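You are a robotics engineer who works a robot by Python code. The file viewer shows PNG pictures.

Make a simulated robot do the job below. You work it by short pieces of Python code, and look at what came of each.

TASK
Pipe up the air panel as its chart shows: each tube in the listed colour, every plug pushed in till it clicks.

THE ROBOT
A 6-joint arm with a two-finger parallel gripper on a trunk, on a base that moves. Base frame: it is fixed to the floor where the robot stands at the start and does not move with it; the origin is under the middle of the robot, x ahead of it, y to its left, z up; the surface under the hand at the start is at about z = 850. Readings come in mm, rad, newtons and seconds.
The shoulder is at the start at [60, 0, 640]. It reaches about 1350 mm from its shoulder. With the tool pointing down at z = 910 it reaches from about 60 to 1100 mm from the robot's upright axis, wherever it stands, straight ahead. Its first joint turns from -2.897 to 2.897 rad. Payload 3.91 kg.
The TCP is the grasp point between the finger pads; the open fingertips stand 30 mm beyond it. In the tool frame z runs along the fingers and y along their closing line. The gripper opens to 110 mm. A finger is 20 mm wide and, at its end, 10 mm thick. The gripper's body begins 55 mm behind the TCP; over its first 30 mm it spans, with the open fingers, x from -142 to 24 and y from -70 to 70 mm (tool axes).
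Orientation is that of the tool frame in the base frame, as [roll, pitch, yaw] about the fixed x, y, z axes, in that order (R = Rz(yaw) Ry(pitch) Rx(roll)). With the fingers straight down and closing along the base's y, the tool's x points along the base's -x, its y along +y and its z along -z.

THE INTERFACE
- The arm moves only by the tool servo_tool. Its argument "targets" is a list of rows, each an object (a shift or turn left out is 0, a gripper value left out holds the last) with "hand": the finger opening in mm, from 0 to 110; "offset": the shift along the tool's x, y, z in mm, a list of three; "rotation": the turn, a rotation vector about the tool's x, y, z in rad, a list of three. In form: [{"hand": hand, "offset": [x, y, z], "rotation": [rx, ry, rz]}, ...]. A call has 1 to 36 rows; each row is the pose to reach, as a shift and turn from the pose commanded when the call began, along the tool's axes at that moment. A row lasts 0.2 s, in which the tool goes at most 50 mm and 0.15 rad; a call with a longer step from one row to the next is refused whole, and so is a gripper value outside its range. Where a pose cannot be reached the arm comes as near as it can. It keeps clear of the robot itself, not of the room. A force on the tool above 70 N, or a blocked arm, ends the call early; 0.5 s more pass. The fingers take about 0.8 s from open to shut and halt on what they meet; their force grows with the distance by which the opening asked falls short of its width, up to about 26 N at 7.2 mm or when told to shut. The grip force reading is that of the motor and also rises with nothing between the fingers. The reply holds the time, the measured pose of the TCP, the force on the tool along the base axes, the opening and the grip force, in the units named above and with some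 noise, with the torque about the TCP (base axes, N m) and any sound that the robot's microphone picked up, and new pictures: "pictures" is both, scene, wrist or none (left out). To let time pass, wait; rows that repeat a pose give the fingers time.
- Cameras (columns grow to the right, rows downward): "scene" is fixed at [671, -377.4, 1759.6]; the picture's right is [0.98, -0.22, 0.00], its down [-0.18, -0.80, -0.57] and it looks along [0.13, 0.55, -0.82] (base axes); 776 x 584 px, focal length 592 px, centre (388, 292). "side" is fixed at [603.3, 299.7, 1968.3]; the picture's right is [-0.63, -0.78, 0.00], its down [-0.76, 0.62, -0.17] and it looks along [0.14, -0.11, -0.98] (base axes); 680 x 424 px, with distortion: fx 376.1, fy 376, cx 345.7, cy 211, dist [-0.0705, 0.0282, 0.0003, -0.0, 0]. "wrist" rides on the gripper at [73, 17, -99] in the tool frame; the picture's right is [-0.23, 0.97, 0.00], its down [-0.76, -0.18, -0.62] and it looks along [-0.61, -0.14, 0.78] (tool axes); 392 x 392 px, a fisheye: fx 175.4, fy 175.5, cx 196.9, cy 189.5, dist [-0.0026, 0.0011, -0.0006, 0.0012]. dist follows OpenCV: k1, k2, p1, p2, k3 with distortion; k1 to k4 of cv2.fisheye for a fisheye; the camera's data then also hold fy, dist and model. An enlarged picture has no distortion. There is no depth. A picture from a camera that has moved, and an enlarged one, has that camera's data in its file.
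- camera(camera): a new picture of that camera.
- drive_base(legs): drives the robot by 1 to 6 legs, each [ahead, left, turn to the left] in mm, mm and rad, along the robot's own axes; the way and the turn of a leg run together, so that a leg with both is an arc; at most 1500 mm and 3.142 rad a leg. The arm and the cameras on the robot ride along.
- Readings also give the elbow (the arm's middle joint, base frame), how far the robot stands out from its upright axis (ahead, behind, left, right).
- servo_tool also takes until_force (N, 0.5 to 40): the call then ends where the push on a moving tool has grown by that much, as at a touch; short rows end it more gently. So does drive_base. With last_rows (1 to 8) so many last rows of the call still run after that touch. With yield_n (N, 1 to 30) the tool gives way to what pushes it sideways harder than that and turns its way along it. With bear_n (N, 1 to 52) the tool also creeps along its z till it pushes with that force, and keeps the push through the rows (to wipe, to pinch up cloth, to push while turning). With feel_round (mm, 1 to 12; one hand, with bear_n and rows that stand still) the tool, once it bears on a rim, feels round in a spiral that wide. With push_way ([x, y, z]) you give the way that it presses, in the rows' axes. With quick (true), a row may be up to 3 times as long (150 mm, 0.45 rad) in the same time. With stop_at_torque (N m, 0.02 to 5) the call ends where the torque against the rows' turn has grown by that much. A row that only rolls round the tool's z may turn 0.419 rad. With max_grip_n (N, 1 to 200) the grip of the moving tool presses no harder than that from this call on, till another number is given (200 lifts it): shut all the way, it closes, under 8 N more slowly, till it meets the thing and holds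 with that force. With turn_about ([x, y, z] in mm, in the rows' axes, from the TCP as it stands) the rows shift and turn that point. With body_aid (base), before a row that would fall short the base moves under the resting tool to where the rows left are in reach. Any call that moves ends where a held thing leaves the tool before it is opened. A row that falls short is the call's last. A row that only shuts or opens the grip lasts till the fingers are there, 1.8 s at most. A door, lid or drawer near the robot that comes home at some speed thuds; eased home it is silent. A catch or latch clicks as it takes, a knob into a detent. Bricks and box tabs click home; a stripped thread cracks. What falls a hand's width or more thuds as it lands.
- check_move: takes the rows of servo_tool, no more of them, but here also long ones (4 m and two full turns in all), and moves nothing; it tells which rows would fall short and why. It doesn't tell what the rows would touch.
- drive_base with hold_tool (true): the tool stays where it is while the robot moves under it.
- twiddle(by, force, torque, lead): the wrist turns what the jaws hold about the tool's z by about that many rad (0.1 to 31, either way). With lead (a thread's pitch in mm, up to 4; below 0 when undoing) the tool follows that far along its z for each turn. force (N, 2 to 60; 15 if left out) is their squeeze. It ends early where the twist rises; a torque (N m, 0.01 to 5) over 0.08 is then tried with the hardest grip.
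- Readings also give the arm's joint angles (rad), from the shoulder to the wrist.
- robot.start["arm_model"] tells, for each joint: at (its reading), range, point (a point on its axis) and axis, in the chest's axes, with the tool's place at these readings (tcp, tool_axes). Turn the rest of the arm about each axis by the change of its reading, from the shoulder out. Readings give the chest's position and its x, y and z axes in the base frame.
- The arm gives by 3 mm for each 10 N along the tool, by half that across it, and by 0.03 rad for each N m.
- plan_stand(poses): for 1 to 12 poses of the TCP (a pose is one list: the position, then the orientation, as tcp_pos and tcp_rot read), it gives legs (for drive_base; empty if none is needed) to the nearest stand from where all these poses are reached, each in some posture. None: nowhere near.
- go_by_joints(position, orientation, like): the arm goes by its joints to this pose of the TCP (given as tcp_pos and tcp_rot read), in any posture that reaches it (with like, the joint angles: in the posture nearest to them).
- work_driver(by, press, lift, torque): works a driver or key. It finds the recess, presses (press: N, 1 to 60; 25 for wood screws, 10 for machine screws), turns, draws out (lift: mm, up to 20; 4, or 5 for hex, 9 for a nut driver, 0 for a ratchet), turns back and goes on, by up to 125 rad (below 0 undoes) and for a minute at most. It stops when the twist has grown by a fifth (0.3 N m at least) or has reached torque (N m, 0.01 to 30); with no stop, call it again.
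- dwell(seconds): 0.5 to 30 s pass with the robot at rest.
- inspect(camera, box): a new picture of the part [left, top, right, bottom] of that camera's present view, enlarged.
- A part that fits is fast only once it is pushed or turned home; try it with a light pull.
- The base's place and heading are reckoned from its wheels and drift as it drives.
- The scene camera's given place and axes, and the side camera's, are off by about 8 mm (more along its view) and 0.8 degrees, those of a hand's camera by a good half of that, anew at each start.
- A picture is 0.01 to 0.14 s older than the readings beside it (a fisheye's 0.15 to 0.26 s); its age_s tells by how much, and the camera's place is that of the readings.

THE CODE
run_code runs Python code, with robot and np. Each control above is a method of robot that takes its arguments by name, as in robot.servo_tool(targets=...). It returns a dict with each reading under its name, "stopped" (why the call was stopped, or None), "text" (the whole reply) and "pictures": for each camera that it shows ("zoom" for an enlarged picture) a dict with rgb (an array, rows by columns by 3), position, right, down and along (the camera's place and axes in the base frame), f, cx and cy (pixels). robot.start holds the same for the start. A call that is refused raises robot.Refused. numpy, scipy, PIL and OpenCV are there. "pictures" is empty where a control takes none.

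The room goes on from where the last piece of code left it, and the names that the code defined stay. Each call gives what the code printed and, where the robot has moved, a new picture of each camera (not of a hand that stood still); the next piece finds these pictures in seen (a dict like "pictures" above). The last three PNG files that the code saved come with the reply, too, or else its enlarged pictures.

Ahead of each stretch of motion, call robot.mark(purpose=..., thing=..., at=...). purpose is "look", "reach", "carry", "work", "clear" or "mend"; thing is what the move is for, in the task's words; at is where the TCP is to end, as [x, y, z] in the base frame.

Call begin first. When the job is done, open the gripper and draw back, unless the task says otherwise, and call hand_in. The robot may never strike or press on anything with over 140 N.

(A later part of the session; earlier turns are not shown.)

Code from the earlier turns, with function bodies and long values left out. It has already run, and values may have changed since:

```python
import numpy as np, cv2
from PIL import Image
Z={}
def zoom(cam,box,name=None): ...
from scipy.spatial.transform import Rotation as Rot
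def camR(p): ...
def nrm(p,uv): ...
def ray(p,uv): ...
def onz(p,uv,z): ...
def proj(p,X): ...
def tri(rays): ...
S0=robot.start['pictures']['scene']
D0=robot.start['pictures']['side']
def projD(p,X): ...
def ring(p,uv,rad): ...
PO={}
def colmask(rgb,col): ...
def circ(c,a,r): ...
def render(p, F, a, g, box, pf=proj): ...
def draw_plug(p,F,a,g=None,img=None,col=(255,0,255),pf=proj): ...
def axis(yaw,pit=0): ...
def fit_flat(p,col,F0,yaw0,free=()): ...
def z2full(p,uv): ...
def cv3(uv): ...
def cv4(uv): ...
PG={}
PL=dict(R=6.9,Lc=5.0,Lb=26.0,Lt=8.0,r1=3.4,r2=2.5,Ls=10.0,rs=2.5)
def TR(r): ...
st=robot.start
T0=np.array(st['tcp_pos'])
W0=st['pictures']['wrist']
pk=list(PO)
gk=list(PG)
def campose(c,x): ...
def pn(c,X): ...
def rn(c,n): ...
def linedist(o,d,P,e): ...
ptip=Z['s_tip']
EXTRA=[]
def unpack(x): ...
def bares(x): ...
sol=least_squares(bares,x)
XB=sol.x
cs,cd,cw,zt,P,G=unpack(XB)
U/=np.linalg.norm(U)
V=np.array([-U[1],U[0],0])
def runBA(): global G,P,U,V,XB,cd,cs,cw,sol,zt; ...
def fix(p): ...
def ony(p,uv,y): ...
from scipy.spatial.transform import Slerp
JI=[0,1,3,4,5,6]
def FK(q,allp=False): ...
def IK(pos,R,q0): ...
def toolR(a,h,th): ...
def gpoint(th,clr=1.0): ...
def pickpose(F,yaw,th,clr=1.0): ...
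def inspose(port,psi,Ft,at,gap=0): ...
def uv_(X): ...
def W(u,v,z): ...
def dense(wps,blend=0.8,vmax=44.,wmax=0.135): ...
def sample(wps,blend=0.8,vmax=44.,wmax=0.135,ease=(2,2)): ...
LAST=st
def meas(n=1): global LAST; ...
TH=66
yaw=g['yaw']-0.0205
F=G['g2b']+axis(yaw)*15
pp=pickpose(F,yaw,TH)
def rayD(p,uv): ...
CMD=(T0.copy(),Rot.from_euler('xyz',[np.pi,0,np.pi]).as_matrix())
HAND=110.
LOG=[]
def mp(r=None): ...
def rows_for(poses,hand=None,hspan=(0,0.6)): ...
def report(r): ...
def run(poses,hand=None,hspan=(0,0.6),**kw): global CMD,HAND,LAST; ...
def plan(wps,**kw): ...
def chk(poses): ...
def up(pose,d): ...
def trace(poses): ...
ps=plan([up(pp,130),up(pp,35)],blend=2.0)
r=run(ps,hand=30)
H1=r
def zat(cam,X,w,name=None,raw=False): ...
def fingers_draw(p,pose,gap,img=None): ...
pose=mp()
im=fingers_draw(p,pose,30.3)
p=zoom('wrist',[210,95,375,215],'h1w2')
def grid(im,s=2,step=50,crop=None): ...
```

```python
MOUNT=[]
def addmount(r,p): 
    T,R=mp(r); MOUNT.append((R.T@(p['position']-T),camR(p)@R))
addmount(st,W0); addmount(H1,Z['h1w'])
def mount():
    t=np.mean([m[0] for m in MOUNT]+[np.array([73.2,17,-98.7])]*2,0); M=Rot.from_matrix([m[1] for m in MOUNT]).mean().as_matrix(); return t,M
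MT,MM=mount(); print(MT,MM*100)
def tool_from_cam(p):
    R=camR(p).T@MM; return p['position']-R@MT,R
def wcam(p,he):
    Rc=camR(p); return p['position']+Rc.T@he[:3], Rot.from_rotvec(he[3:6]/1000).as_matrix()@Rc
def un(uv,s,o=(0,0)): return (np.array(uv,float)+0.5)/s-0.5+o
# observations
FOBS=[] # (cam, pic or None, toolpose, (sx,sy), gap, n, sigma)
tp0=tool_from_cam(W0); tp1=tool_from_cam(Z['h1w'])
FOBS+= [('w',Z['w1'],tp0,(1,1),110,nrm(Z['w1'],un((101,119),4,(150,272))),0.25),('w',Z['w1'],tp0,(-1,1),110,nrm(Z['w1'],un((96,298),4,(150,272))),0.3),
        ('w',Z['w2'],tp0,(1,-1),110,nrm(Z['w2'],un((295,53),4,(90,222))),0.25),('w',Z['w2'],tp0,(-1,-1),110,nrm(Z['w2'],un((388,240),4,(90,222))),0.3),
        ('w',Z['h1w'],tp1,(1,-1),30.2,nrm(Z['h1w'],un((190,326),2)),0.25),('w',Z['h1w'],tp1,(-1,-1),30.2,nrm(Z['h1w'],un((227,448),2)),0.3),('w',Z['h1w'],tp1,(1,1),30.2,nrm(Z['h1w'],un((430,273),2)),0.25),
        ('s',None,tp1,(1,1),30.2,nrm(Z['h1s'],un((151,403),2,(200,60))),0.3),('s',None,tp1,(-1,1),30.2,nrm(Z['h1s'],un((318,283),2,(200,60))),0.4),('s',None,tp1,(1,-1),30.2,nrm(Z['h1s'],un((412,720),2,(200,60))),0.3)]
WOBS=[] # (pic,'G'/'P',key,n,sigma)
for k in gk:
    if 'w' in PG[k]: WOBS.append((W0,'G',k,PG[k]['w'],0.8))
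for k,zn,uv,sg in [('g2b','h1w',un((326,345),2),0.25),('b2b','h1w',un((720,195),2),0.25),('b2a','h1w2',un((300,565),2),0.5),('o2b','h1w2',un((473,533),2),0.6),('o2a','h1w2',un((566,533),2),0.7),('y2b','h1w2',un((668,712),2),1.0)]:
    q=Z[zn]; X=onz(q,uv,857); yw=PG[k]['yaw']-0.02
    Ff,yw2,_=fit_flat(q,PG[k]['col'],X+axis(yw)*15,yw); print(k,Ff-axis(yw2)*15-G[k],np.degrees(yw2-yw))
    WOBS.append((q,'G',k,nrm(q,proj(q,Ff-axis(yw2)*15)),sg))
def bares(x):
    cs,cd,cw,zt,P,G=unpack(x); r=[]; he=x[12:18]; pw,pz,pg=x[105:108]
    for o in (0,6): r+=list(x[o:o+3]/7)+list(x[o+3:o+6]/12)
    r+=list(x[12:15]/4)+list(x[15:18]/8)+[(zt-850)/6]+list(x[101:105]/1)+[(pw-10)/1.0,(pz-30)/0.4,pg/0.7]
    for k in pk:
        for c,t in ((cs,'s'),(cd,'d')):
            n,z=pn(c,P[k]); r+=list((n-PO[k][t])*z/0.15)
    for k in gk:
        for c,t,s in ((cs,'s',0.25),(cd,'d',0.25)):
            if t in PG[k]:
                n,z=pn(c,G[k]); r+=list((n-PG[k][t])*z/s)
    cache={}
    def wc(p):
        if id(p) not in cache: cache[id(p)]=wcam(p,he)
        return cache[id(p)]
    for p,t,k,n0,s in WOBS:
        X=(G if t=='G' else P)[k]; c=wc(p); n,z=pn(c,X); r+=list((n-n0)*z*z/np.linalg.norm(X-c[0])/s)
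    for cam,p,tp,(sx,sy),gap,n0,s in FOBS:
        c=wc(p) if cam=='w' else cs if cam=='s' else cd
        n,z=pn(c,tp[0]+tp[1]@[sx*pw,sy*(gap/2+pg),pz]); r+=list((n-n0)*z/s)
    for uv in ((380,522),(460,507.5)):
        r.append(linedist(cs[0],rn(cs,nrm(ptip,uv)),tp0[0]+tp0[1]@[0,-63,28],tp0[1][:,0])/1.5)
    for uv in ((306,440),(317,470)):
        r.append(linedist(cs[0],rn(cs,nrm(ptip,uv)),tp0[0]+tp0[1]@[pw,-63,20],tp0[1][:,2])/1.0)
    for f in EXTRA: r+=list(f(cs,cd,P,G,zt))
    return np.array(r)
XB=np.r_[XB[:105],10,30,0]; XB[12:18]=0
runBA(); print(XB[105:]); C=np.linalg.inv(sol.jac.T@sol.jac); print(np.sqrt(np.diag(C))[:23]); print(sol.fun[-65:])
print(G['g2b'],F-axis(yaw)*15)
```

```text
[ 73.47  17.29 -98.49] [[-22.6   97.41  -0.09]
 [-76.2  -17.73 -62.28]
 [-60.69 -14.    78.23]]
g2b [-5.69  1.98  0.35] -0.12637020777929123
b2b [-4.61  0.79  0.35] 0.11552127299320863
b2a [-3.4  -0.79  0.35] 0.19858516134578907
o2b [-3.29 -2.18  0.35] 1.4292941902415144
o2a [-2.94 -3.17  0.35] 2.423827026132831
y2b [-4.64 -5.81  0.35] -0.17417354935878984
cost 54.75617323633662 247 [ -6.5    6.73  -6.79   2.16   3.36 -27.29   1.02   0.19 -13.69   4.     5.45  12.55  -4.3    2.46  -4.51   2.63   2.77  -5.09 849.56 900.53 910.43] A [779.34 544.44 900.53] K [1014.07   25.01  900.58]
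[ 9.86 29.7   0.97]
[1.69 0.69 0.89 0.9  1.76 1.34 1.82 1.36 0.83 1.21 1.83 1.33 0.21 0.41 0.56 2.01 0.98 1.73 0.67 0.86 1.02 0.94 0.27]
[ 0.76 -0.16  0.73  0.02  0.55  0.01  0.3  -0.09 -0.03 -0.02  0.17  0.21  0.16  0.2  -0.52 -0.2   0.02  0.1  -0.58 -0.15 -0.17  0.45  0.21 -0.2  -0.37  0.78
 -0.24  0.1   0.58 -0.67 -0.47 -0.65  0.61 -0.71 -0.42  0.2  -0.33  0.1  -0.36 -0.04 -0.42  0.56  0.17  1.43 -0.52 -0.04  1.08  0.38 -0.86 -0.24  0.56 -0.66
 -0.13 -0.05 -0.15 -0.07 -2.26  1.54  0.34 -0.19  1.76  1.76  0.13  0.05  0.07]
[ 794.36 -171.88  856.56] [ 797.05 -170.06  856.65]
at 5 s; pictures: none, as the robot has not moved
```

```python
def wfix(p):
    q=dict(p); pos,R=wcam(p,XB[12:18]); q['position']=pos; q['right'],q['down'],q['along']=R; return q
def now():
    p=robot.camera(camera='wrist')['pictures']['wrist']; return tool_from_cam(p)
def corr(pose,cur=None):
    cur=cur or now(); dR=CMD[1]@cur[1].T
    return (pose[0]+CMD[0]-cur[0],dR@pose[1])
def fit_multi(ps,col,F0,a0,flat=False,masks=None):
    a0=a0/np.linalg.norm(a0); e1=np.cross(a0,[0,0,1.]) if abs(a0[2])<0.9 else np.cross(a0,[1.,0,0]); e1/=np.linalg.norm(e1); e2=np.cross(a0,e1)
    C0=F0-a0*15
    def mk(x):
        if flat: C=C0+[x[0],x[1],0]; a=a0+e1*x[2]/15
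        else: C=C0+x[:3]; a=a0+(e1*x[3]+e2*x[4])/15
        a=a/np.linalg.norm(a); return C+a*15,a
    D=[]
    for i,p in enumerate(ps):
        m=colmask(p['rgb'],col); c=proj(p,F0-a0*19); sc=p['f']/((F0-p['position'])@p['along']); w=int(27*sc);H,W_=m.shape
        box=[max(0,int(c[0])-w),max(0,int(c[1])-w),min(W_,int(c[0])+w),min(H,int(c[1])+w)]
        wt=np.ones_like(m) if masks is None or masks[i] is None else masks[i]
        D.append((p,box,m[box[1]:box[3],box[0]:box[2]],wt[box[1]:box[3],box[0]:box[2]],sc))
    x=np.zeros(3 if flat else 5)
    for sg in (2.5,1,0.35):
        def res(x):
            F,a=mk(x)
            return np.concatenate([cv2.GaussianBlur((render(p,F,a,PL,box)-mm)*wt,(0,0),sg*sc)[::2,::2].ravel()/sc for p,box,mm,wt,sc in D])
        for it in range(6):
            r=res(x); I=np.eye(len(x)); J=np.stack([(res(x+0.2*d)-res(x-0.2*d))/0.4 for d in I],1)
            dx=np.linalg.solve(J.T@J+2e-3*I,-J.T@r); x+=np.clip(dx,-3,3)
            if np.abs(dx).max()<0.02: break
    return mk(x)
F,a=fit_multi([fix(Z['h1s']),wfix(Z['h1w'])],'green',G['g2b']+axis(yaw)*15,axis(yaw)); print(F,a,np.degrees(np.arctan2(a[1],a[0])))
F,a=fit_multi([fix(Z['h1s']),wfix(Z['h1w'])],'green',G['g2b']+axis(yaw)*15,axis(yaw),flat=True); print(F,a,np.degrees(np.arctan2(a[1],a[0])))
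yaw=np.arctan2(a[1],a[0])
pp=pickpose(F,yaw,TH,clr=0.8)
tg=corr(pp); print(pp[0],tg[0],CMD[0])
ps=plan([(tg[0]+[0,0,14],tg[1]),tg],vmax=14,ease=(1,2))
r=run(ps)
cur=now(); print(cur[0]-pp[0],Rot.from_matrix(cur[1]@pp[1].T).as_rotvec()*1000)
```

```text
[ 780.95 -177.91  856.13] [-0.91 -0.41 -0.07] -155.76819062780214
[ 780.62 -178.09  856.56] [-0.91 -0.41  0.  ] -155.56343751615375
[ 803.05 -167.9   881.83] [ 804.08 -168.13  880.3 ] [ 805.8  -166.02  917.12]
t 6.1 pos [ 802.1 -168.3  881.2] err [-1.98 -0.17  0.9 ] rot err(mrad) [ 3.7 -1.4 -2.8] F [-0.5, 0.5, 0.2] gap 30.5 0.1 q [ 0.16  0.41  1.4  -0.23  1.67 -0.57] stop None
    ["joints allow a turn about the tool's z of: [3.491, -2.443]"]
[-0.04  0.14  0.31] [ 1.54 -0.21  0.36]
at 6 s; pictures: scene, wrist, side
```

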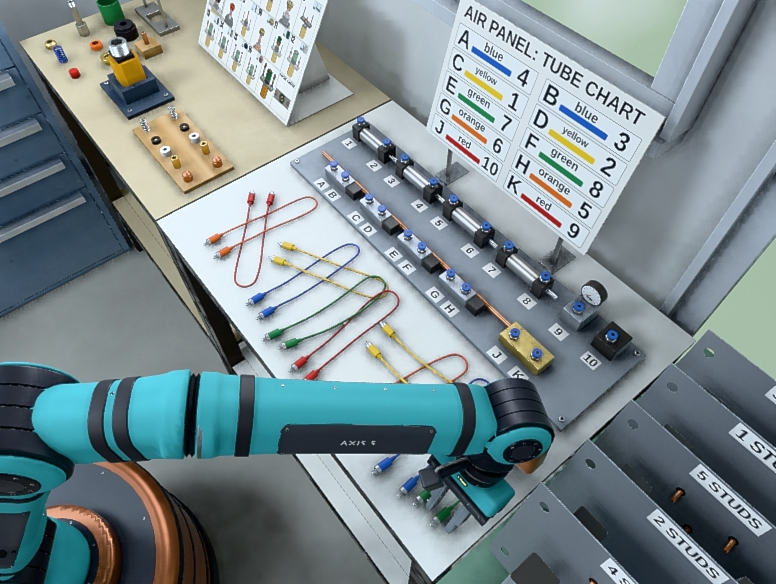

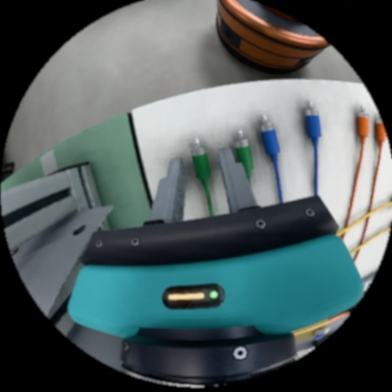

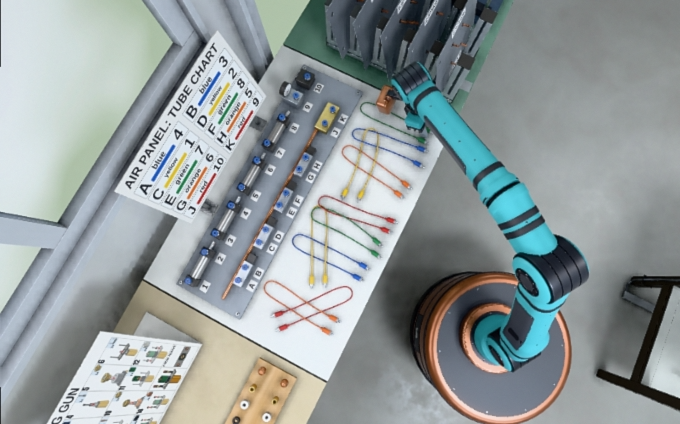

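```python
def grip(h,**kw): return run([CMD],hand=h,hspan=(0,0.01),**kw)
r=grip(0)
pose=now()
WBOX=[165,120,245,200]
pw_=wfix(zoom('wrist',WBOX,'g1w')); ps_=zat('scene',F,40,'g1s')
def up2(im,s=2): return cv2.resize(np.ascontiguousarray(im),None,fx=s,fy=s,interpolation=cv2.INTER_CUBIC)
Image.fromarray(up2(draw_plug(pw_,F,a,img=fingers_draw(pw_,pose,14)))).save('a.png')
Image.fromarray(draw_plug(ps_,F,a,img=fingers_draw(ps_,pose,14))).save('b.png')
```

```text
t 6.7 pos [ 802.1 -168.7  880.9] err [-1.98 -0.57  0.6 ] rot err(mrad) [ 3.7 -1.4 -2.8] F [0.4, 0.1, 0.0] gap 12.7 26.0 q [ 0.16  0.42  1.4  -0.23  1.67 -0.57] stop None
    ['mean force: [-0.25, -0.17, 0.23]', "joints allow a turn about the tool's z of: [3.491, -2.443]"]
at 7 s; pictures: scene, wrist, side, a.png, b.png
```

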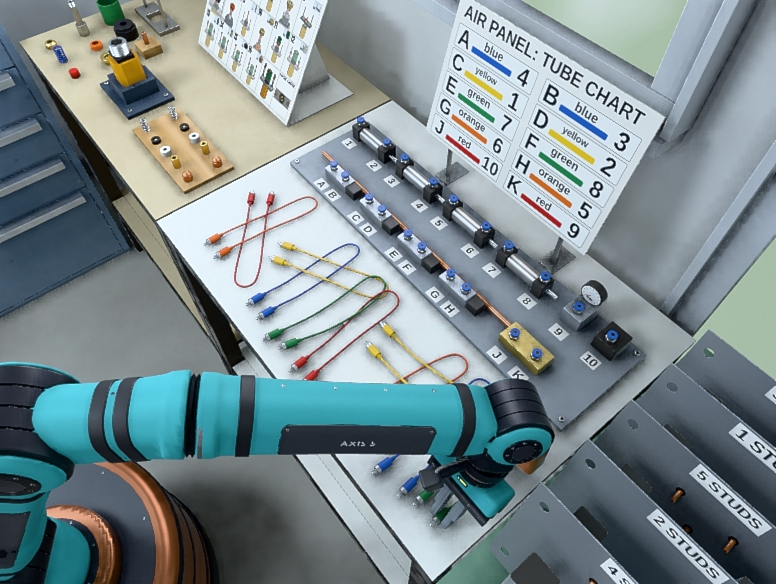

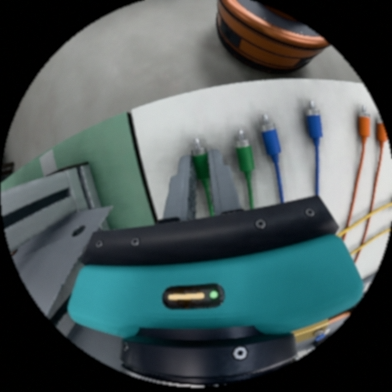

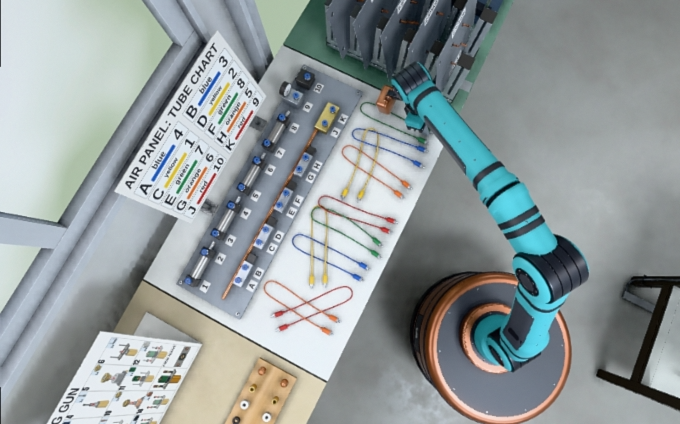

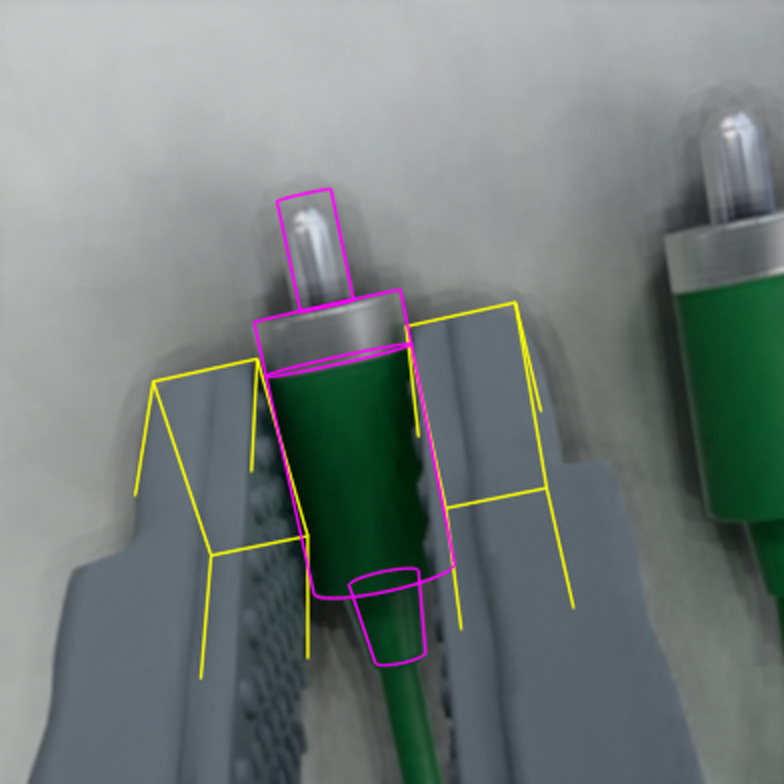

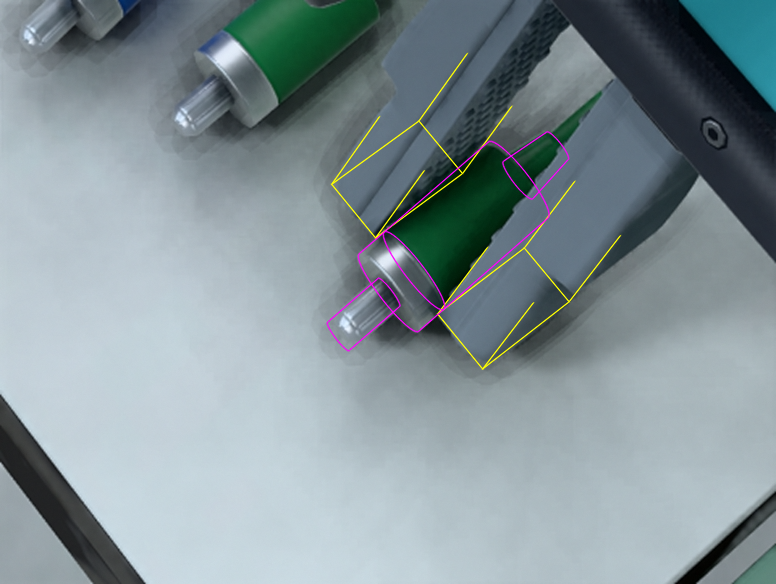

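```python
PL['Ls']=9.0
Ft=pose[1].T@(F-pose[0]); at=pose[1].T@a; print(Ft,at)
at=np.array([at[0],0,at[2]]); at/=np.linalg.norm(at)
def mid(p0,p1,f,pos=None,fr=None):
    R=Slerp([0,1],Rot.from_matrix([p0[1],p1[1]]))(f if fr is None else fr).as_matrix()
    return (p0[0]+(p1[0]-p0[0])*f if pos is None else np.array(pos,float),R)
hov=inspose(P['8'],-25,Ft,at,gap=9+12)
w1=(CMD[0]+[0,0,50]-U*8,CMD[1])
w2=mid(CMD,hov,0.45,pos=W(570,-130,1010))
ps=plan([w1,w2],blend=1.2,vmax=38); trace(ps); trace(plan([w1,w2,up(hov,40),hov]))
robot.mark(purpose='carry',thing='green tube, plug for port 8',at=[float(v) for v in hov[0]])
r=run(ps)
```

```text
[12.18  0.14 33.06] [0.91 0.   0.41]
n 10 qmin [-0.01  0.32  1.31 -0.23  1.22 -0.57] qmax [ 0.16  0.43  1.38 -0.14  1.71 -0.03] max step [0.03 0.02 0.03 0.03 0.09 0.09]
n 18 qmin [-0.29  0.32  1.29 -1.23  0.7  -0.58] qmax [ 0.16  0.51  1.38 -0.14  1.72  1.48] max step [0.04 0.04 0.03 0.19 0.11 0.24]
t 9.4 pos [ 893.8  -29.5 1011.9] err [-2.02 -1.03  1.9 ] rot err(mrad) [1.6 3.9 0.3] F [0.0, -0.3, -0.2] gap 12.7 25.8 q [-0.01  0.3   1.32 -0.17  1.23 -0.03] stop None
    ["joints allow a turn about the tool's z of: [2.967, -2.967]"]
at 9 s; pictures: scene, wrist, side
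```

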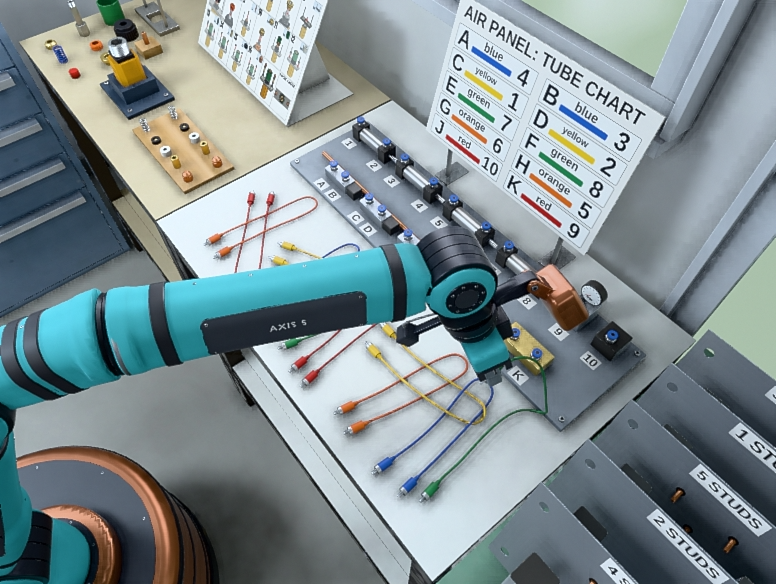

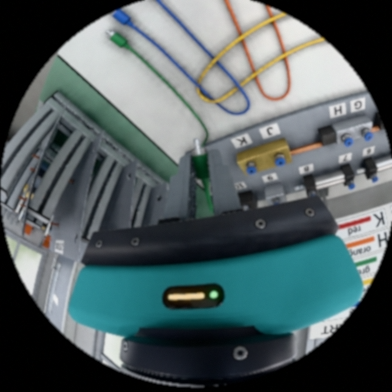

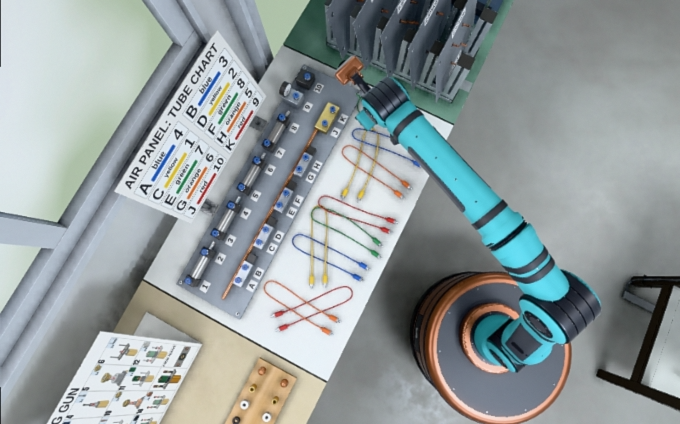

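```python
def wproj(p,X):
    # fisheye projection with corrected mount
    q=camR(p)@(np.asarray(X)-p['position']); r_=np.hypot(q[0],q[1]); th=np.arctan2(r_,q[2]); k=W0['dist']
    td=th*(1+k[0]*th**2+k[1]*th**4+k[2]*th**6+k[3]*th**8)
    return np.array([W0['f']*td*q[0]/r_+W0['cx'],W0['fy']*td*q[1]/r_+W0['cy']])
def wz(X,w=30,name=None,raw=False):
    p=wfix(robot.camera(camera='wrist')['pictures']['wrist']); u=wproj(p,X)
    q=zoom('wrist',[max(0,int(u[0]-w)),max(0,int(u[1]-w)),min(392,int(u[0]+w)),min(392,int(u[1]+w))],name)
    return q if raw else wfix(q)
def port_px(q,X):
    # centre of the hole in the blue ring near X
    im=q['rgb'].astype(float); m=((im[...,2]-im[...,0]>60)&(im[...,2]>80)).astype(np.uint8)
    cs_,h=cv2.findContours(m,cv2.RETR_CCOMP,cv2.CHAIN_APPROX_NONE); u=proj(q,X); sc=q['f']/((X-q['position'])@q['along']); best=None
    for c,hh in zip(cs_,h[0]):
        if hh[3]>=0 and len(c)>12:
            M=cv2.moments(c)
            if M['m00']<5*sc*sc: continue
            e=np.array([M['m10'],M['m01']])/M['m00']; d=np.linalg.norm(e-u)
            if d<8*sc and (best is None or d<best[0]): best=(d,e)
    return None if best is None else best[1]
p=robot.camera(camera='wrist')['pictures']['wrist']; addmount(r,p)
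for k in ['K','J','H','G','8','7']:
    q=wz(P[k],25,raw=True); qf=wfix(q); e=port_px(qf,P[k])
    if e is not None:
        print(k,e-proj(qf,P[k]),onz(qf,e,P[k][2])-P[k]); WOBS.append((q,'P',k,nrm(q,e),0.3))
runBA()
p=zoom('scene',[400,300,620,520])
```

```text
K [-1.72 13.86] [5.   0.03 0.  ]
J [-0.88 13.24] [4.89 0.91 0.  ]
H [0.5  7.21] [3.78 2.68 0.  ]
G [0.42 3.51] [3.38 3.12 0.  ]
7 [1.9  8.46] [7.39 5.65 0.  ]
cost 89.69487599068361 257 [-11.15   4.69  -5.37   4.26  -1.97 -27.37  -4.02  -2.03 -11.05   5.83   0.68  12.5   -4.32   2.57  -5.95   4.85   2.67  -3.2  852.01 904.43 915.04] A [779.34 544.16 904.43] K [1014.03   24.71  904.78]
at 9 s; pictures: 136_zoom.png, 138_zoom.png, 139_zoom.png
```

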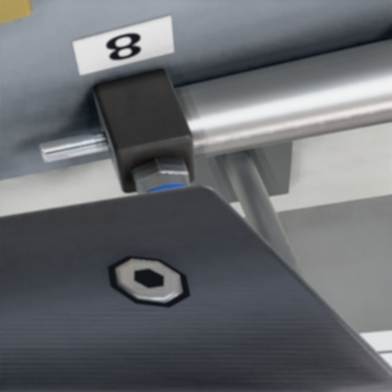

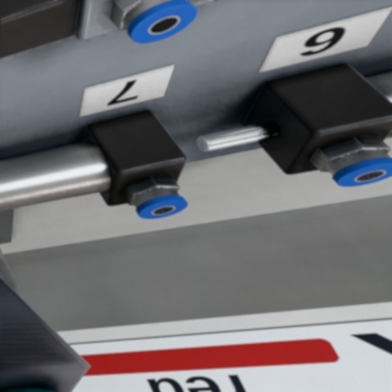

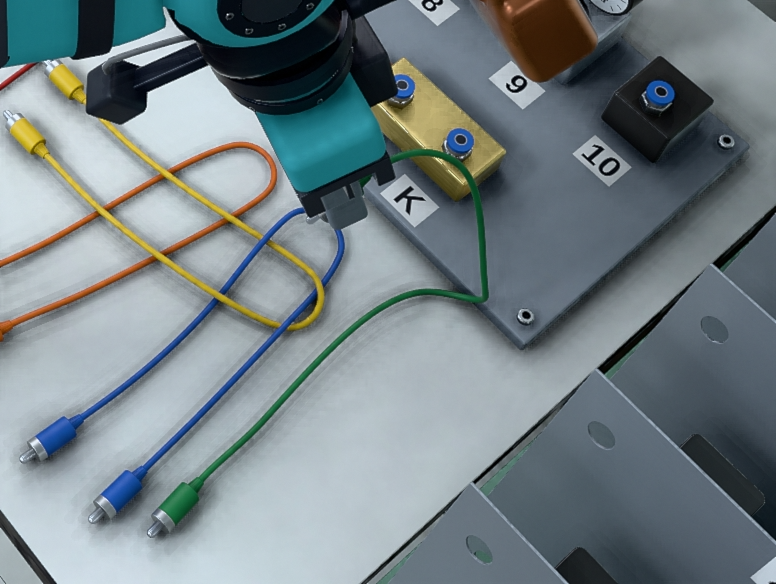

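```python
print(sol.fun[-75:].round(1)); print(sol.fun[:26].round(1))
pose=now(); cpos=pose[0]+pose[1]@MT
q=zat('scene',cpos,50); 
im=np.ascontiguousarray(q['rgb'].copy())
wc=wfix(robot.camera(camera='wrist')['pictures']['wrist']); Rw=camR(wc)
def camcorners(pos,Rw,h=12,d0=0,d1=-24): return np.array([pos+Rw.T@[sx*h,sy*h,d] for d in (d0,d1) for sx,sy in ((1,1),(1,-1),(-1,-1),(-1,1))])
c=proj(q,camcorners(wc['position'],Rw))
for idx in ([0,1,2,3,0],[4,5,6,7,4],[0,4],[1,5],[2,6],[3,7]): cv2.polylines(im,[(c[idx]*16).astype(np.int32)],False,(255,255,0),1,cv2.LINE_AA,4)
Image.fromarray(im).save('a.png')
# compare held plug with prediction
Fh=pose[0]+pose[1]@Ft; ah=pose[1]@at
pw_=wfix(zoom('wrist',WBOX)); Image.fromarray(up2(draw_plug(pw_,Fh,ah,img=fingers_draw(pw_,pose,14)))).save('b.png')
q=zat('side',Fh,35); Image.fromarray(draw_plug(q,Fh,ah,img=fingers_draw(q,pose,14))).save('c.png')
```

```text
[ 1.7  0.5  1.6  0.8  1.1  0.4  0.6  0.4 -0.   0.4  0.2  0.6  0.1  0.5 -0.7  0.1 -0.2  0.3 -0.8 -0.  -0.3  0.8  0.   0.  -0.7  0.8 -0.7  0.  -0.5 -0.4 -0.5
 -0.4  1.1 -0.6  0.5  0.3  0.6  0.3  0.1  0.4 -0.1 -1.2 -0.  -1.3  0.3 -0.3  0.6  0.1 -0.9 -0.9 -0.8  1.2 -0.3  2.2  0.1 -0.6  1.7  0.1 -1.1 -0.3  0.3 -0.5
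  0.4  0.  -0.8 -0.1 -2.6  1.5  0.4  0.7  1.2  1.1 -1.3 -1.4  0.1]
[-1.6  0.7 -0.8  0.4 -0.2 -2.3 -0.6 -0.3 -1.6  0.5  0.1  1.  -1.1  0.6 -1.5  0.6  0.3 -0.4  0.3  0.4  0.3 -0.1  0.  -0.  -2.1  1.7]
at 9 s; pictures: a.png, b.png, c.png
```

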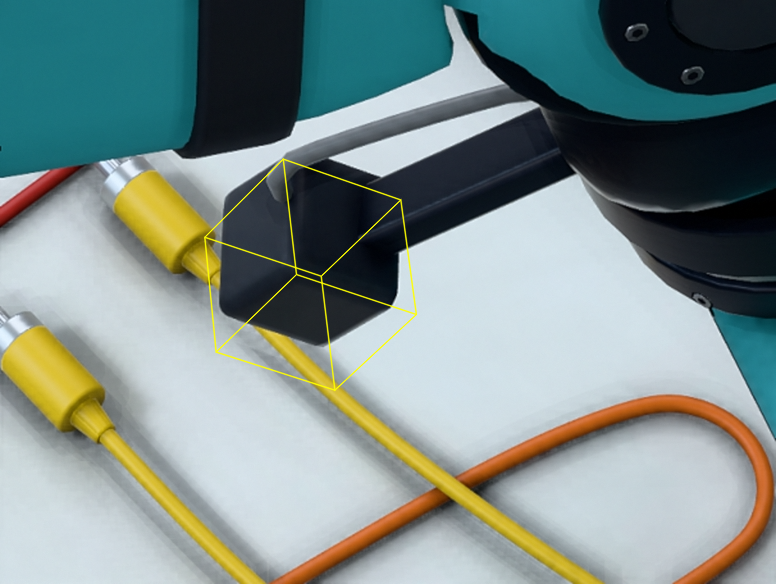

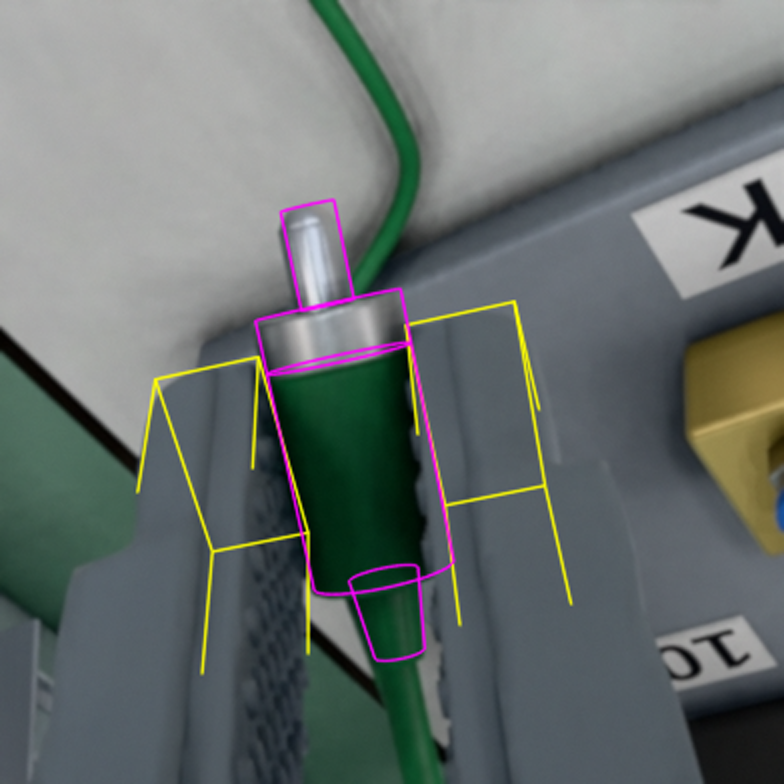

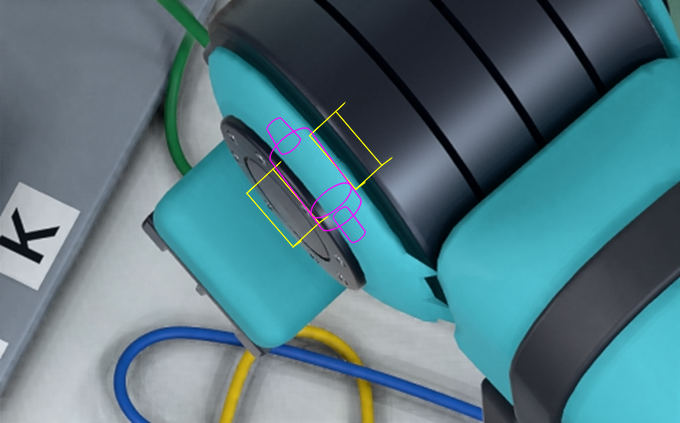

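```python
def boxpts(lo,hi,st=6):
    ax=[np.linspace(l,h,max(2,int(np.ceil((h-l)/st))+1)) for l,h in zip(lo,hi)]
    g=np.stack(np.meshgrid(*ax,indexing='ij'),-1).reshape(-1,3)
    m=((np.abs(g-lo)<1e-6)|(np.abs(g-hi)<1e-6)).any(1); return g[m]
def cylpts(p0,p1,r,st=7):
    p0=np.array(p0,float);p1=np.array(p1,float);a=p1-p0;L=np.linalg.norm(a);a/=L
    return np.vstack([circ(p0+a*s,a,r)[::max(1,int(40*st/(6.3*r)))] for s in np.linspace(0,L,int(L/st)+2)])
def handpts(gap):
    he=XB[12:18]; cp=MT+MM.T@he[:3]
    H={'cam':cp+boxpts([-12,-12,-27],[12,12,-1],4)@MM,
       'stalk':cylpts(cp-MM[2]*15,[25,6,-135],7),
       'body':boxpts([-25,-58,-108],[25,58,-55]),
       'box':boxpts([-46,-25,-110],[-24,25,-66]),
       'neck':cylpts([0,0,-108],[0,0,-160],38),
       'wrist':cylpts([0,0,-160],[0,0,-250],54,10),
       'orange':np.vstack([boxpts([-141,-37,-128],[-97,37,-53]),boxpts([-97,-12,-152],[-35,12,-125])]),
       'fing':np.vstack([boxpts([-10,gap/2,2],[10,gap/2+10,30],4),boxpts([-10,gap/2,-55],[10,gap/2+15,2],5)])}
    H['fing']=np.vstack([H['fing'],H['fing']*[1,-1,1]])
    return H
DONE={}
def obstacles(skip=()):
    O=[('table',[-140,-352,700],[716,271,zt]),('side table',[-700,-352,700],[-140,271,zt+2]),('panel',[-102,-51,700],[680,169,zt+12]),('rack',[726,-330,700],[1100,150,1085]),
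       ('chart',[78,174,940],[505,215,1080]),('chart2',[78,205,1080],[505,250,1215]),('post1',[135,176,850],[175,205,945]),('post2',[410,176,850],[450,205,945]),('gauge',[535,138,880],[575,162,942]),('pipe',[-45,16,850],[500,28,882])]
    for k in P:
        u,v,z=uv_(P[k])
        if k not in skip: O.append(('port'+k,[u-9,v-9,850],[u+9,v+9,z+(36 if k in DONE else 0)]))
        hw=(22,22) if k in('J','K','10') else (20,20) if k=='9' else (20,14) if k.isalpha() else (14,16)
        O.append(('blk'+k,[u-hw[0],v-hw[1],850],[u+hw[0]+(24 if k in 'BDFH' else 0),v+hw[1],z-14]))
    O.append(('cyl',[-65,106,850],[500,134,893]))
    return O
def clear(poses,gap=14,skip=(),top=4,tubes=None,nofing=False):
    H=handpts(gap); O=obstacles(skip); res={}
    lo=np.array([o[1] for o in O],float);hi=np.array([o[2] for o in O],float)
    B=np.array([U,V,[0,0,1]]); o0=np.array([P['A'][0],P['A'][1],0])
    for i,(p,R) in enumerate(poses):
        for n,pts in H.items():
            if nofing and n=='fing': continue
            X=(pts@R.T+p-o0)@B.T
            near=np.where((np.maximum(lo-X.max(0),X.min(0)-hi).max(1))<40)[0]
            for j in near:
                d=np.maximum(lo[j]-X,X-hi[j]); dd=np.linalg.norm(np.maximum(d,0),axis=1)+np.minimum(d.max(1),0)
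                key=(n,O[j][0]); m=dd.min()
                if key not in res or m<res[key][0]: res[key]=(m,i)
            if tubes:
                for tn,T_ in tubes.items():
                    Y=(T_-p)@R; m=np.sqrt(((pts[:,None]-Y[None])**2).sum(-1).min())-2; key=(n,tn)
                    if key not in res or m<res[key][0]: res[key]=(m,i)
    out=sorted(res.items(),key=lambda kv:kv[1][0])[:top]
    return [(k[0],k[1],round(float(v[0]),1),v[1]) for k,v in out]
for psi in (-45,-35,-30,-25,-15,0,25,35,45): print(psi,clear([inspose(P['8'],psi,Ft,at)],skip=('8',)))
```

```text
-45 [('cam', 'blk6', 11.2, 0), ('cam', 'cyl', 16.8, 0), ('fing', 'blk8', 17.2, 0), ('cam', 'port6', 17.9, 0)]
-35 [('cam', 'pipe', 13.5, 0), ('fing', 'blk8', 17.2, 0), ('cam', 'blkF', 22.2, 0), ('body', 'port7', 24.1, 0)]
-30 [('cam', 'pipe', 10.3, 0), ('cam', 'blkF', 10.4, 0), ('cam', 'blkG', 14.5, 0), ('fing', 'blk8', 17.2, 0)]
-25 [('cam', 'blkG', 2.8, 0), ('cam', 'portG', 7.3, 0), ('cam', 'blkF', 9.6, 0), ('cam', 'pipe', 11.3, 0)]
-15 [('cam', 'portG', -7.6, 0), ('cam', 'blkG', 1.9, 0), ('stalk', 'portG', 3.3, 0), ('cam', 'blkH', 8.8, 0)]
0 [('cam', 'portH', -1.3, 0), ('cam', 'blkH', 8.3, 0), ('cam', 'blkG', 9.9, 0), ('stalk', 'portH', 10.5, 0)]
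25 [('fing', 'blk8', 17.2, 0), ('cam', 'blkH', 20.7, 0), ('fing', 'cyl', 25.3, 0), ('cam', 'blkJ', 27.7, 0)]
35 [('cam', 'blkJ', 10.3, 0), ('fing', 'blk8', 17.2, 0), ('cam', 'portJ', 23.2, 0), ('fing', 'cyl', 25.3, 0)]
45 [('cam', 'blkJ', 7.7, 0), ('cam', 'portJ', 13.5, 0), ('fing', 'blk8', 17.2, 0), ('stalk', 'blkJ', 21.2, 0)]
at 9 s; pictures: none, as the robot has not moved
```

```python
PSI=-35
hov=inspose(P['8'],PSI,Ft,at,gap=9+7)
ps=plan([up(hov,55),hov],blend=1.5,vmax=38,ease=(2,3)); trace(ps); print(clear(ps,skip=('8',)))
robot.mark(purpose='carry',thing='green tube, plug for port 8',at=[float(v) for v in hov[0]])
r=run(ps)
pose=now(); Fh=pose[0]+pose[1]@Ft; ah=pose[1]@at
def port_draw(p,X,img):
    for rr in (3.9,8): cv2.polylines(img,[(proj(p,circ(X,np.array([0,0,1.]),rr))*16).astype(np.int32)],True,(0,255,0),1,cv2.LINE_AA,4)
    return img
def look_ins(k,save=True):
    pose=now(); Fh=pose[0]+pose[1]@Ft; ah=pose[1]@at
    pw_=wfix(zoom('wrist',[160,100,240,180],'iw')); q=zat('scene',P[k]+[0,0,10],25,'is'); d=zat('side',P[k]+[0,0,10],22,'id')
    Image.fromarray(up2(port_draw(pw_,P[k],draw_plug(pw_,Fh,ah)))).save('a.png')
    Image.fromarray(port_draw(q,P[k],draw_plug(q,Fh,ah))).save('b.png')
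    Image.fromarray(port_draw(d,P[k],draw_plug(d,Fh,ah))).save('c.png')
    print('F-port',Fh-P[k],'axis',ah*1000)
look_ins('8')
```

```text
n 12 qmin [-0.32  0.32  1.2  -1.22  0.87  0.02] qmax [-0.02  0.56  1.32 -0.19  1.19  1.54] max step [0.04 0.05 0.04 0.16 0.09 0.21]
[('cam', 'pipe', 27.7, 11), ('cam', 'blkF', 28.9, 11), ('fing', 'blk8', 33.2, 11), ('cam', 'blkG', 34.8, 11)]
t 12.9 pos [1062.7  174.8  956.4] err [-0.81 -0.28  0.8 ] rot err(mrad) [-0.1  3.1  3.1] F [0.5, -0.2, -0.1] gap 12.7 26.0 q [-0.32  0.54  1.26 -1.22  0.89  1.53] stop None
    ["joints allow a turn about the tool's z of: [1.396, -4.538]"]
F-port [-1.99 -0.58 17.85] axis [  -3.51   -0.07 -999.99]
at 13 s; pictures: scene, wrist, side, a.png, b.png, c.png
```

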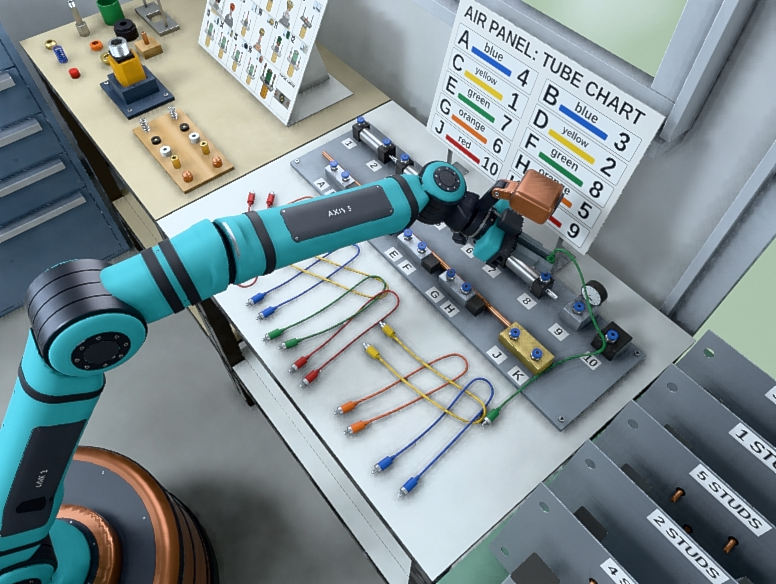

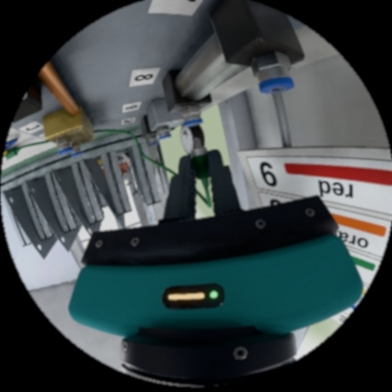

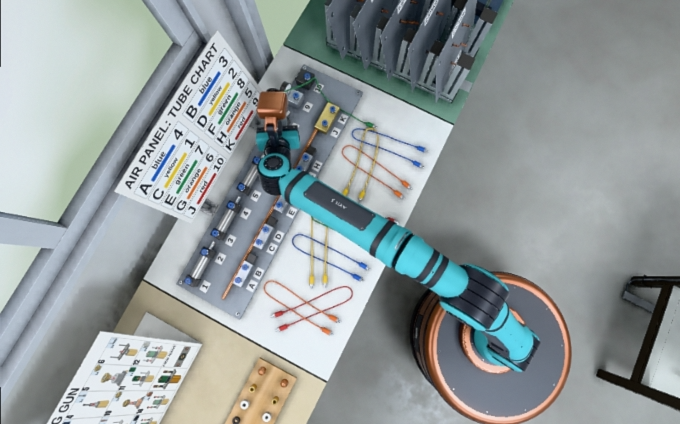

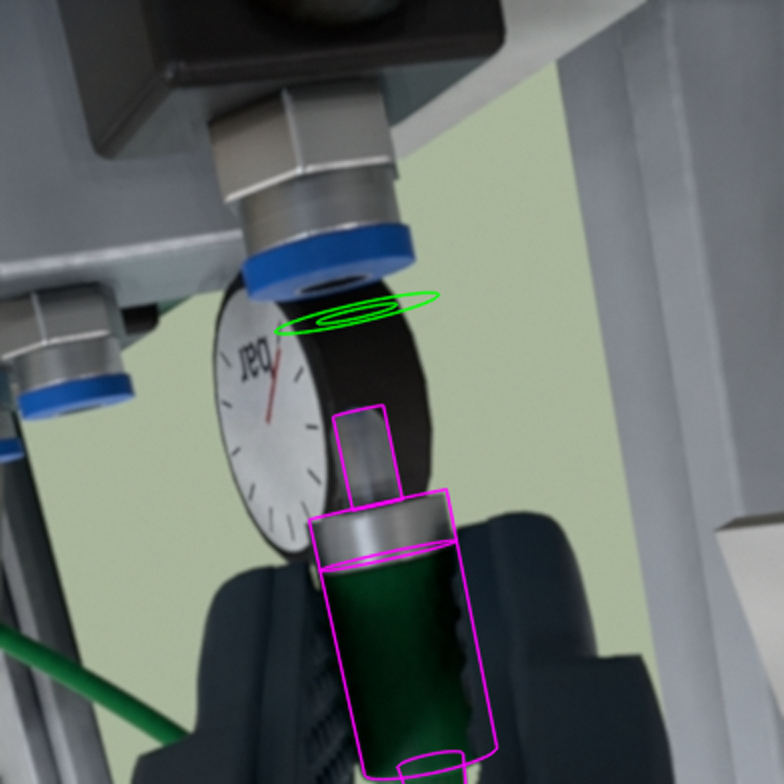

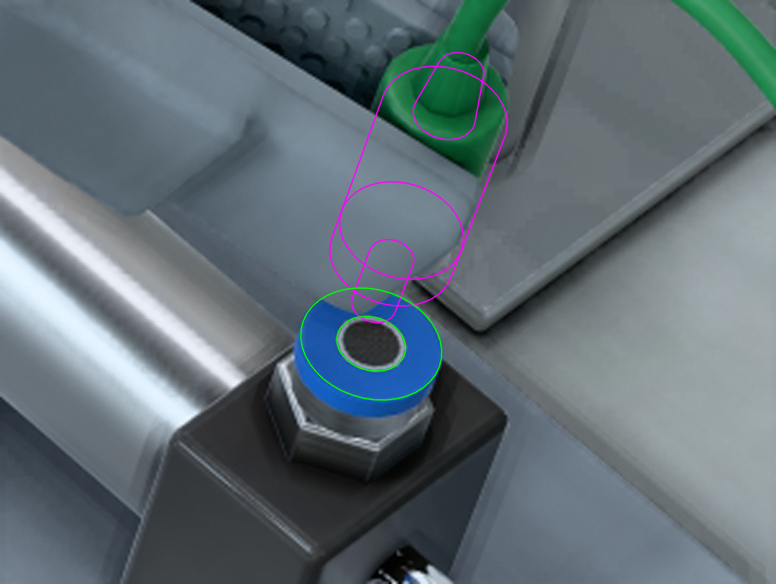

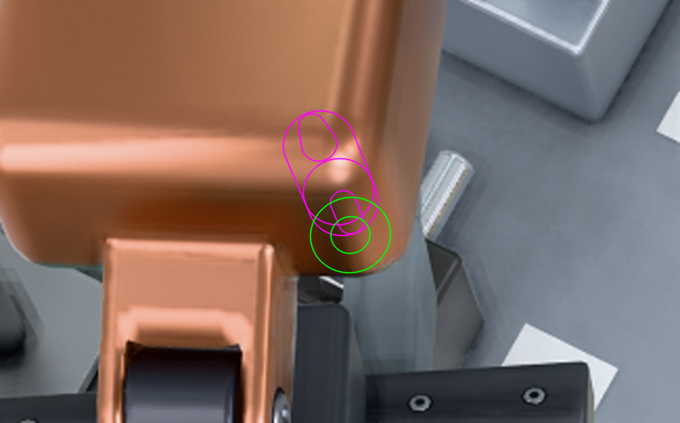

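```python
RG=dict(R=8.0,H=3.4,r=3.9)
EZ=np.array([0,0,1.])
def ringrender(p,X,box,g):
    x0,y0,x1,y1=box;SS=3
    im=np.zeros(((y1-y0)*SS,(x1-x0)*SS),np.uint8)
    def poly(Pts,val):
        uv=(proj(p,Pts)-[x0,y0]+0.5)*SS-0.5
        cv2.fillConvexPoly(im,cv2.convexHull((uv*16).astype(np.int32)),val,cv2.LINE_AA,4)
    poly(np.vstack([circ(X,EZ,g['R']),circ(X-EZ*g['H'],EZ,g['R'])]),255)
    if p['position'][2]>X[2]: poly(circ(X,EZ,g['r']),0)
    return cv2.resize(im,(x1-x0,y1-y0),interpolation=cv2.INTER_AREA)/255.
def bluemask(rgb):
    im=rgb.astype(float); s=(im[...,2]-im[...,0])/(im[...,2]+8)
    return np.clip((s-0.32)/0.3,0,1)*(im[...,2]>40)*(im[...,2]>im[...,1]+10)
def fit_ring(p,X0,free=(),wt=None,depth=True):
    m=bluemask(p['rgb']); c=proj(p,X0-EZ*1.7); dep=(X0-p['position'])@p['along']; sc=p['f']/dep;H,W_=m.shape
    w=int(15*sc); hh=int(11*sc); box=[max(0,int(c[0])-w),max(0,int(c[1])-hh),min(W_,int(c[0])+w),min(H,int(c[1])+hh)]
    mm=m[box[1]:box[3],box[0]:box[2]]; wt=np.ones_like(mm) if wt is None else wt[box[1]:box[3],box[0]:box[2]]
    d=(X0-p['position']);d/=np.linalg.norm(d); e1=np.cross(d,EZ);e1/=np.linalg.norm(e1);e2=np.cross(d,e1)
    x=np.r_[0,0,0,[RG[k] for k in free]]
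    def mk(x):
        g=dict(RG);g.update(zip(free,x[3:])); return X0+e1*x[0]+e2*x[1]+d*x[2]*10*depth,g
    for sg in (2.5,1,0.3):
        def res(x):
            X,g=mk(x); return cv2.GaussianBlur((ringrender(p,X,box,g)-mm)*wt,(0,0),sg*sc).ravel()/sc
        n=len(x) if sg<2 else 2
        for it in range(7):
            r=res(x);I=np.eye(len(x));J=np.stack([(res(x+0.1*I[i])-res(x-0.1*I[i]))/0.2 for i in range(n)],1)
            dx=np.linalg.solve(J.T@J+1e-3*np.eye(n),-J.T@r);x[:n]+=np.clip(dx,-2,2)
            if np.abs(dx).max()<0.005:break
    return mk(x)
V8={}
for k in ['8','7','9','K','J']:
    q=Z['iw'] if k=='8' else wz(P[k],{'7':45}.get(k,20),raw=True); qf=wfix(q)
    X,g=fit_ring(qf,P[k]-[0,0,2.5],free=('H',),depth=k in '87'); V8[k]=(q,X)
    print(k,X-P[k],g,np.linalg.norm(X-qf['position'])-np.linalg.norm(P[k]-qf['position']))
    V8[k]+= (port_draw(qf,X,np.ascontiguousarray(q['rgb'].copy())),)
Image.fromarray(np.vstack([np.hstack([V8[k][2] for k in '87']),np.hstack([V8[k][2] for k in '9K'])])).save('a.png')
for k in ['6','10','H']:
    q=zat('scene',P[k],20); X,g=fit_ring(q,P[k],free=('R','H','r'),depth=False); print(k,X-P[k],g)
q=zat('scene',P['8']+[0,0,35],25,'is2'); Image.fromarray(q['rgb']).save('b.png')
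```

```text
8 [-0.92 -1.61 -3.84] {'R': 8.0, 'H': np.float64(2.5653189665153544), 'r': 3.9} 0.7524858299414632
7 [ 0.44 -0.48 -4.87] {'R': 8.0, 'H': np.float64(2.889931580522695), 'r': 3.9} 1.5476253502932735
9 [-1.17 -0.85 -3.94] {'R': 8.0, 'H': np.float64(2.515832292763921), 'r': 3.9} 0.19762267247509158
K [-1.54 -0.21 -3.42] {'R': 8.0, 'H': np.float64(2.6321700977443405), 'r': 3.9} 0.2921087216682565
J [-1.55 -0.09 -3.43] {'R': 8.0, 'H': np.float64(2.8243723129150204), 'r': 3.9} 0.3649818651174712
6 [ 18.21 -20.9   -8.82] {'R': np.float64(21.734802495143704), 'H': np.float64(13.3923223839292), 'r': np.float64(0.16043133582711191)}
10 [ 0.   -0.04 -0.02] {'R': np.float64(8.182373550638935), 'H': np.float64(3.2125450968013323), 'r': np.float64(3.8986606698861297)}
H [-0.06 -0.02 -0.03] {'R': np.float64(8.035762960381142), 'H': np.float64(3.345978280806668), 'r': np.float64(3.881393591855958)}
at 14 s; pictures: a.png, b.png
```

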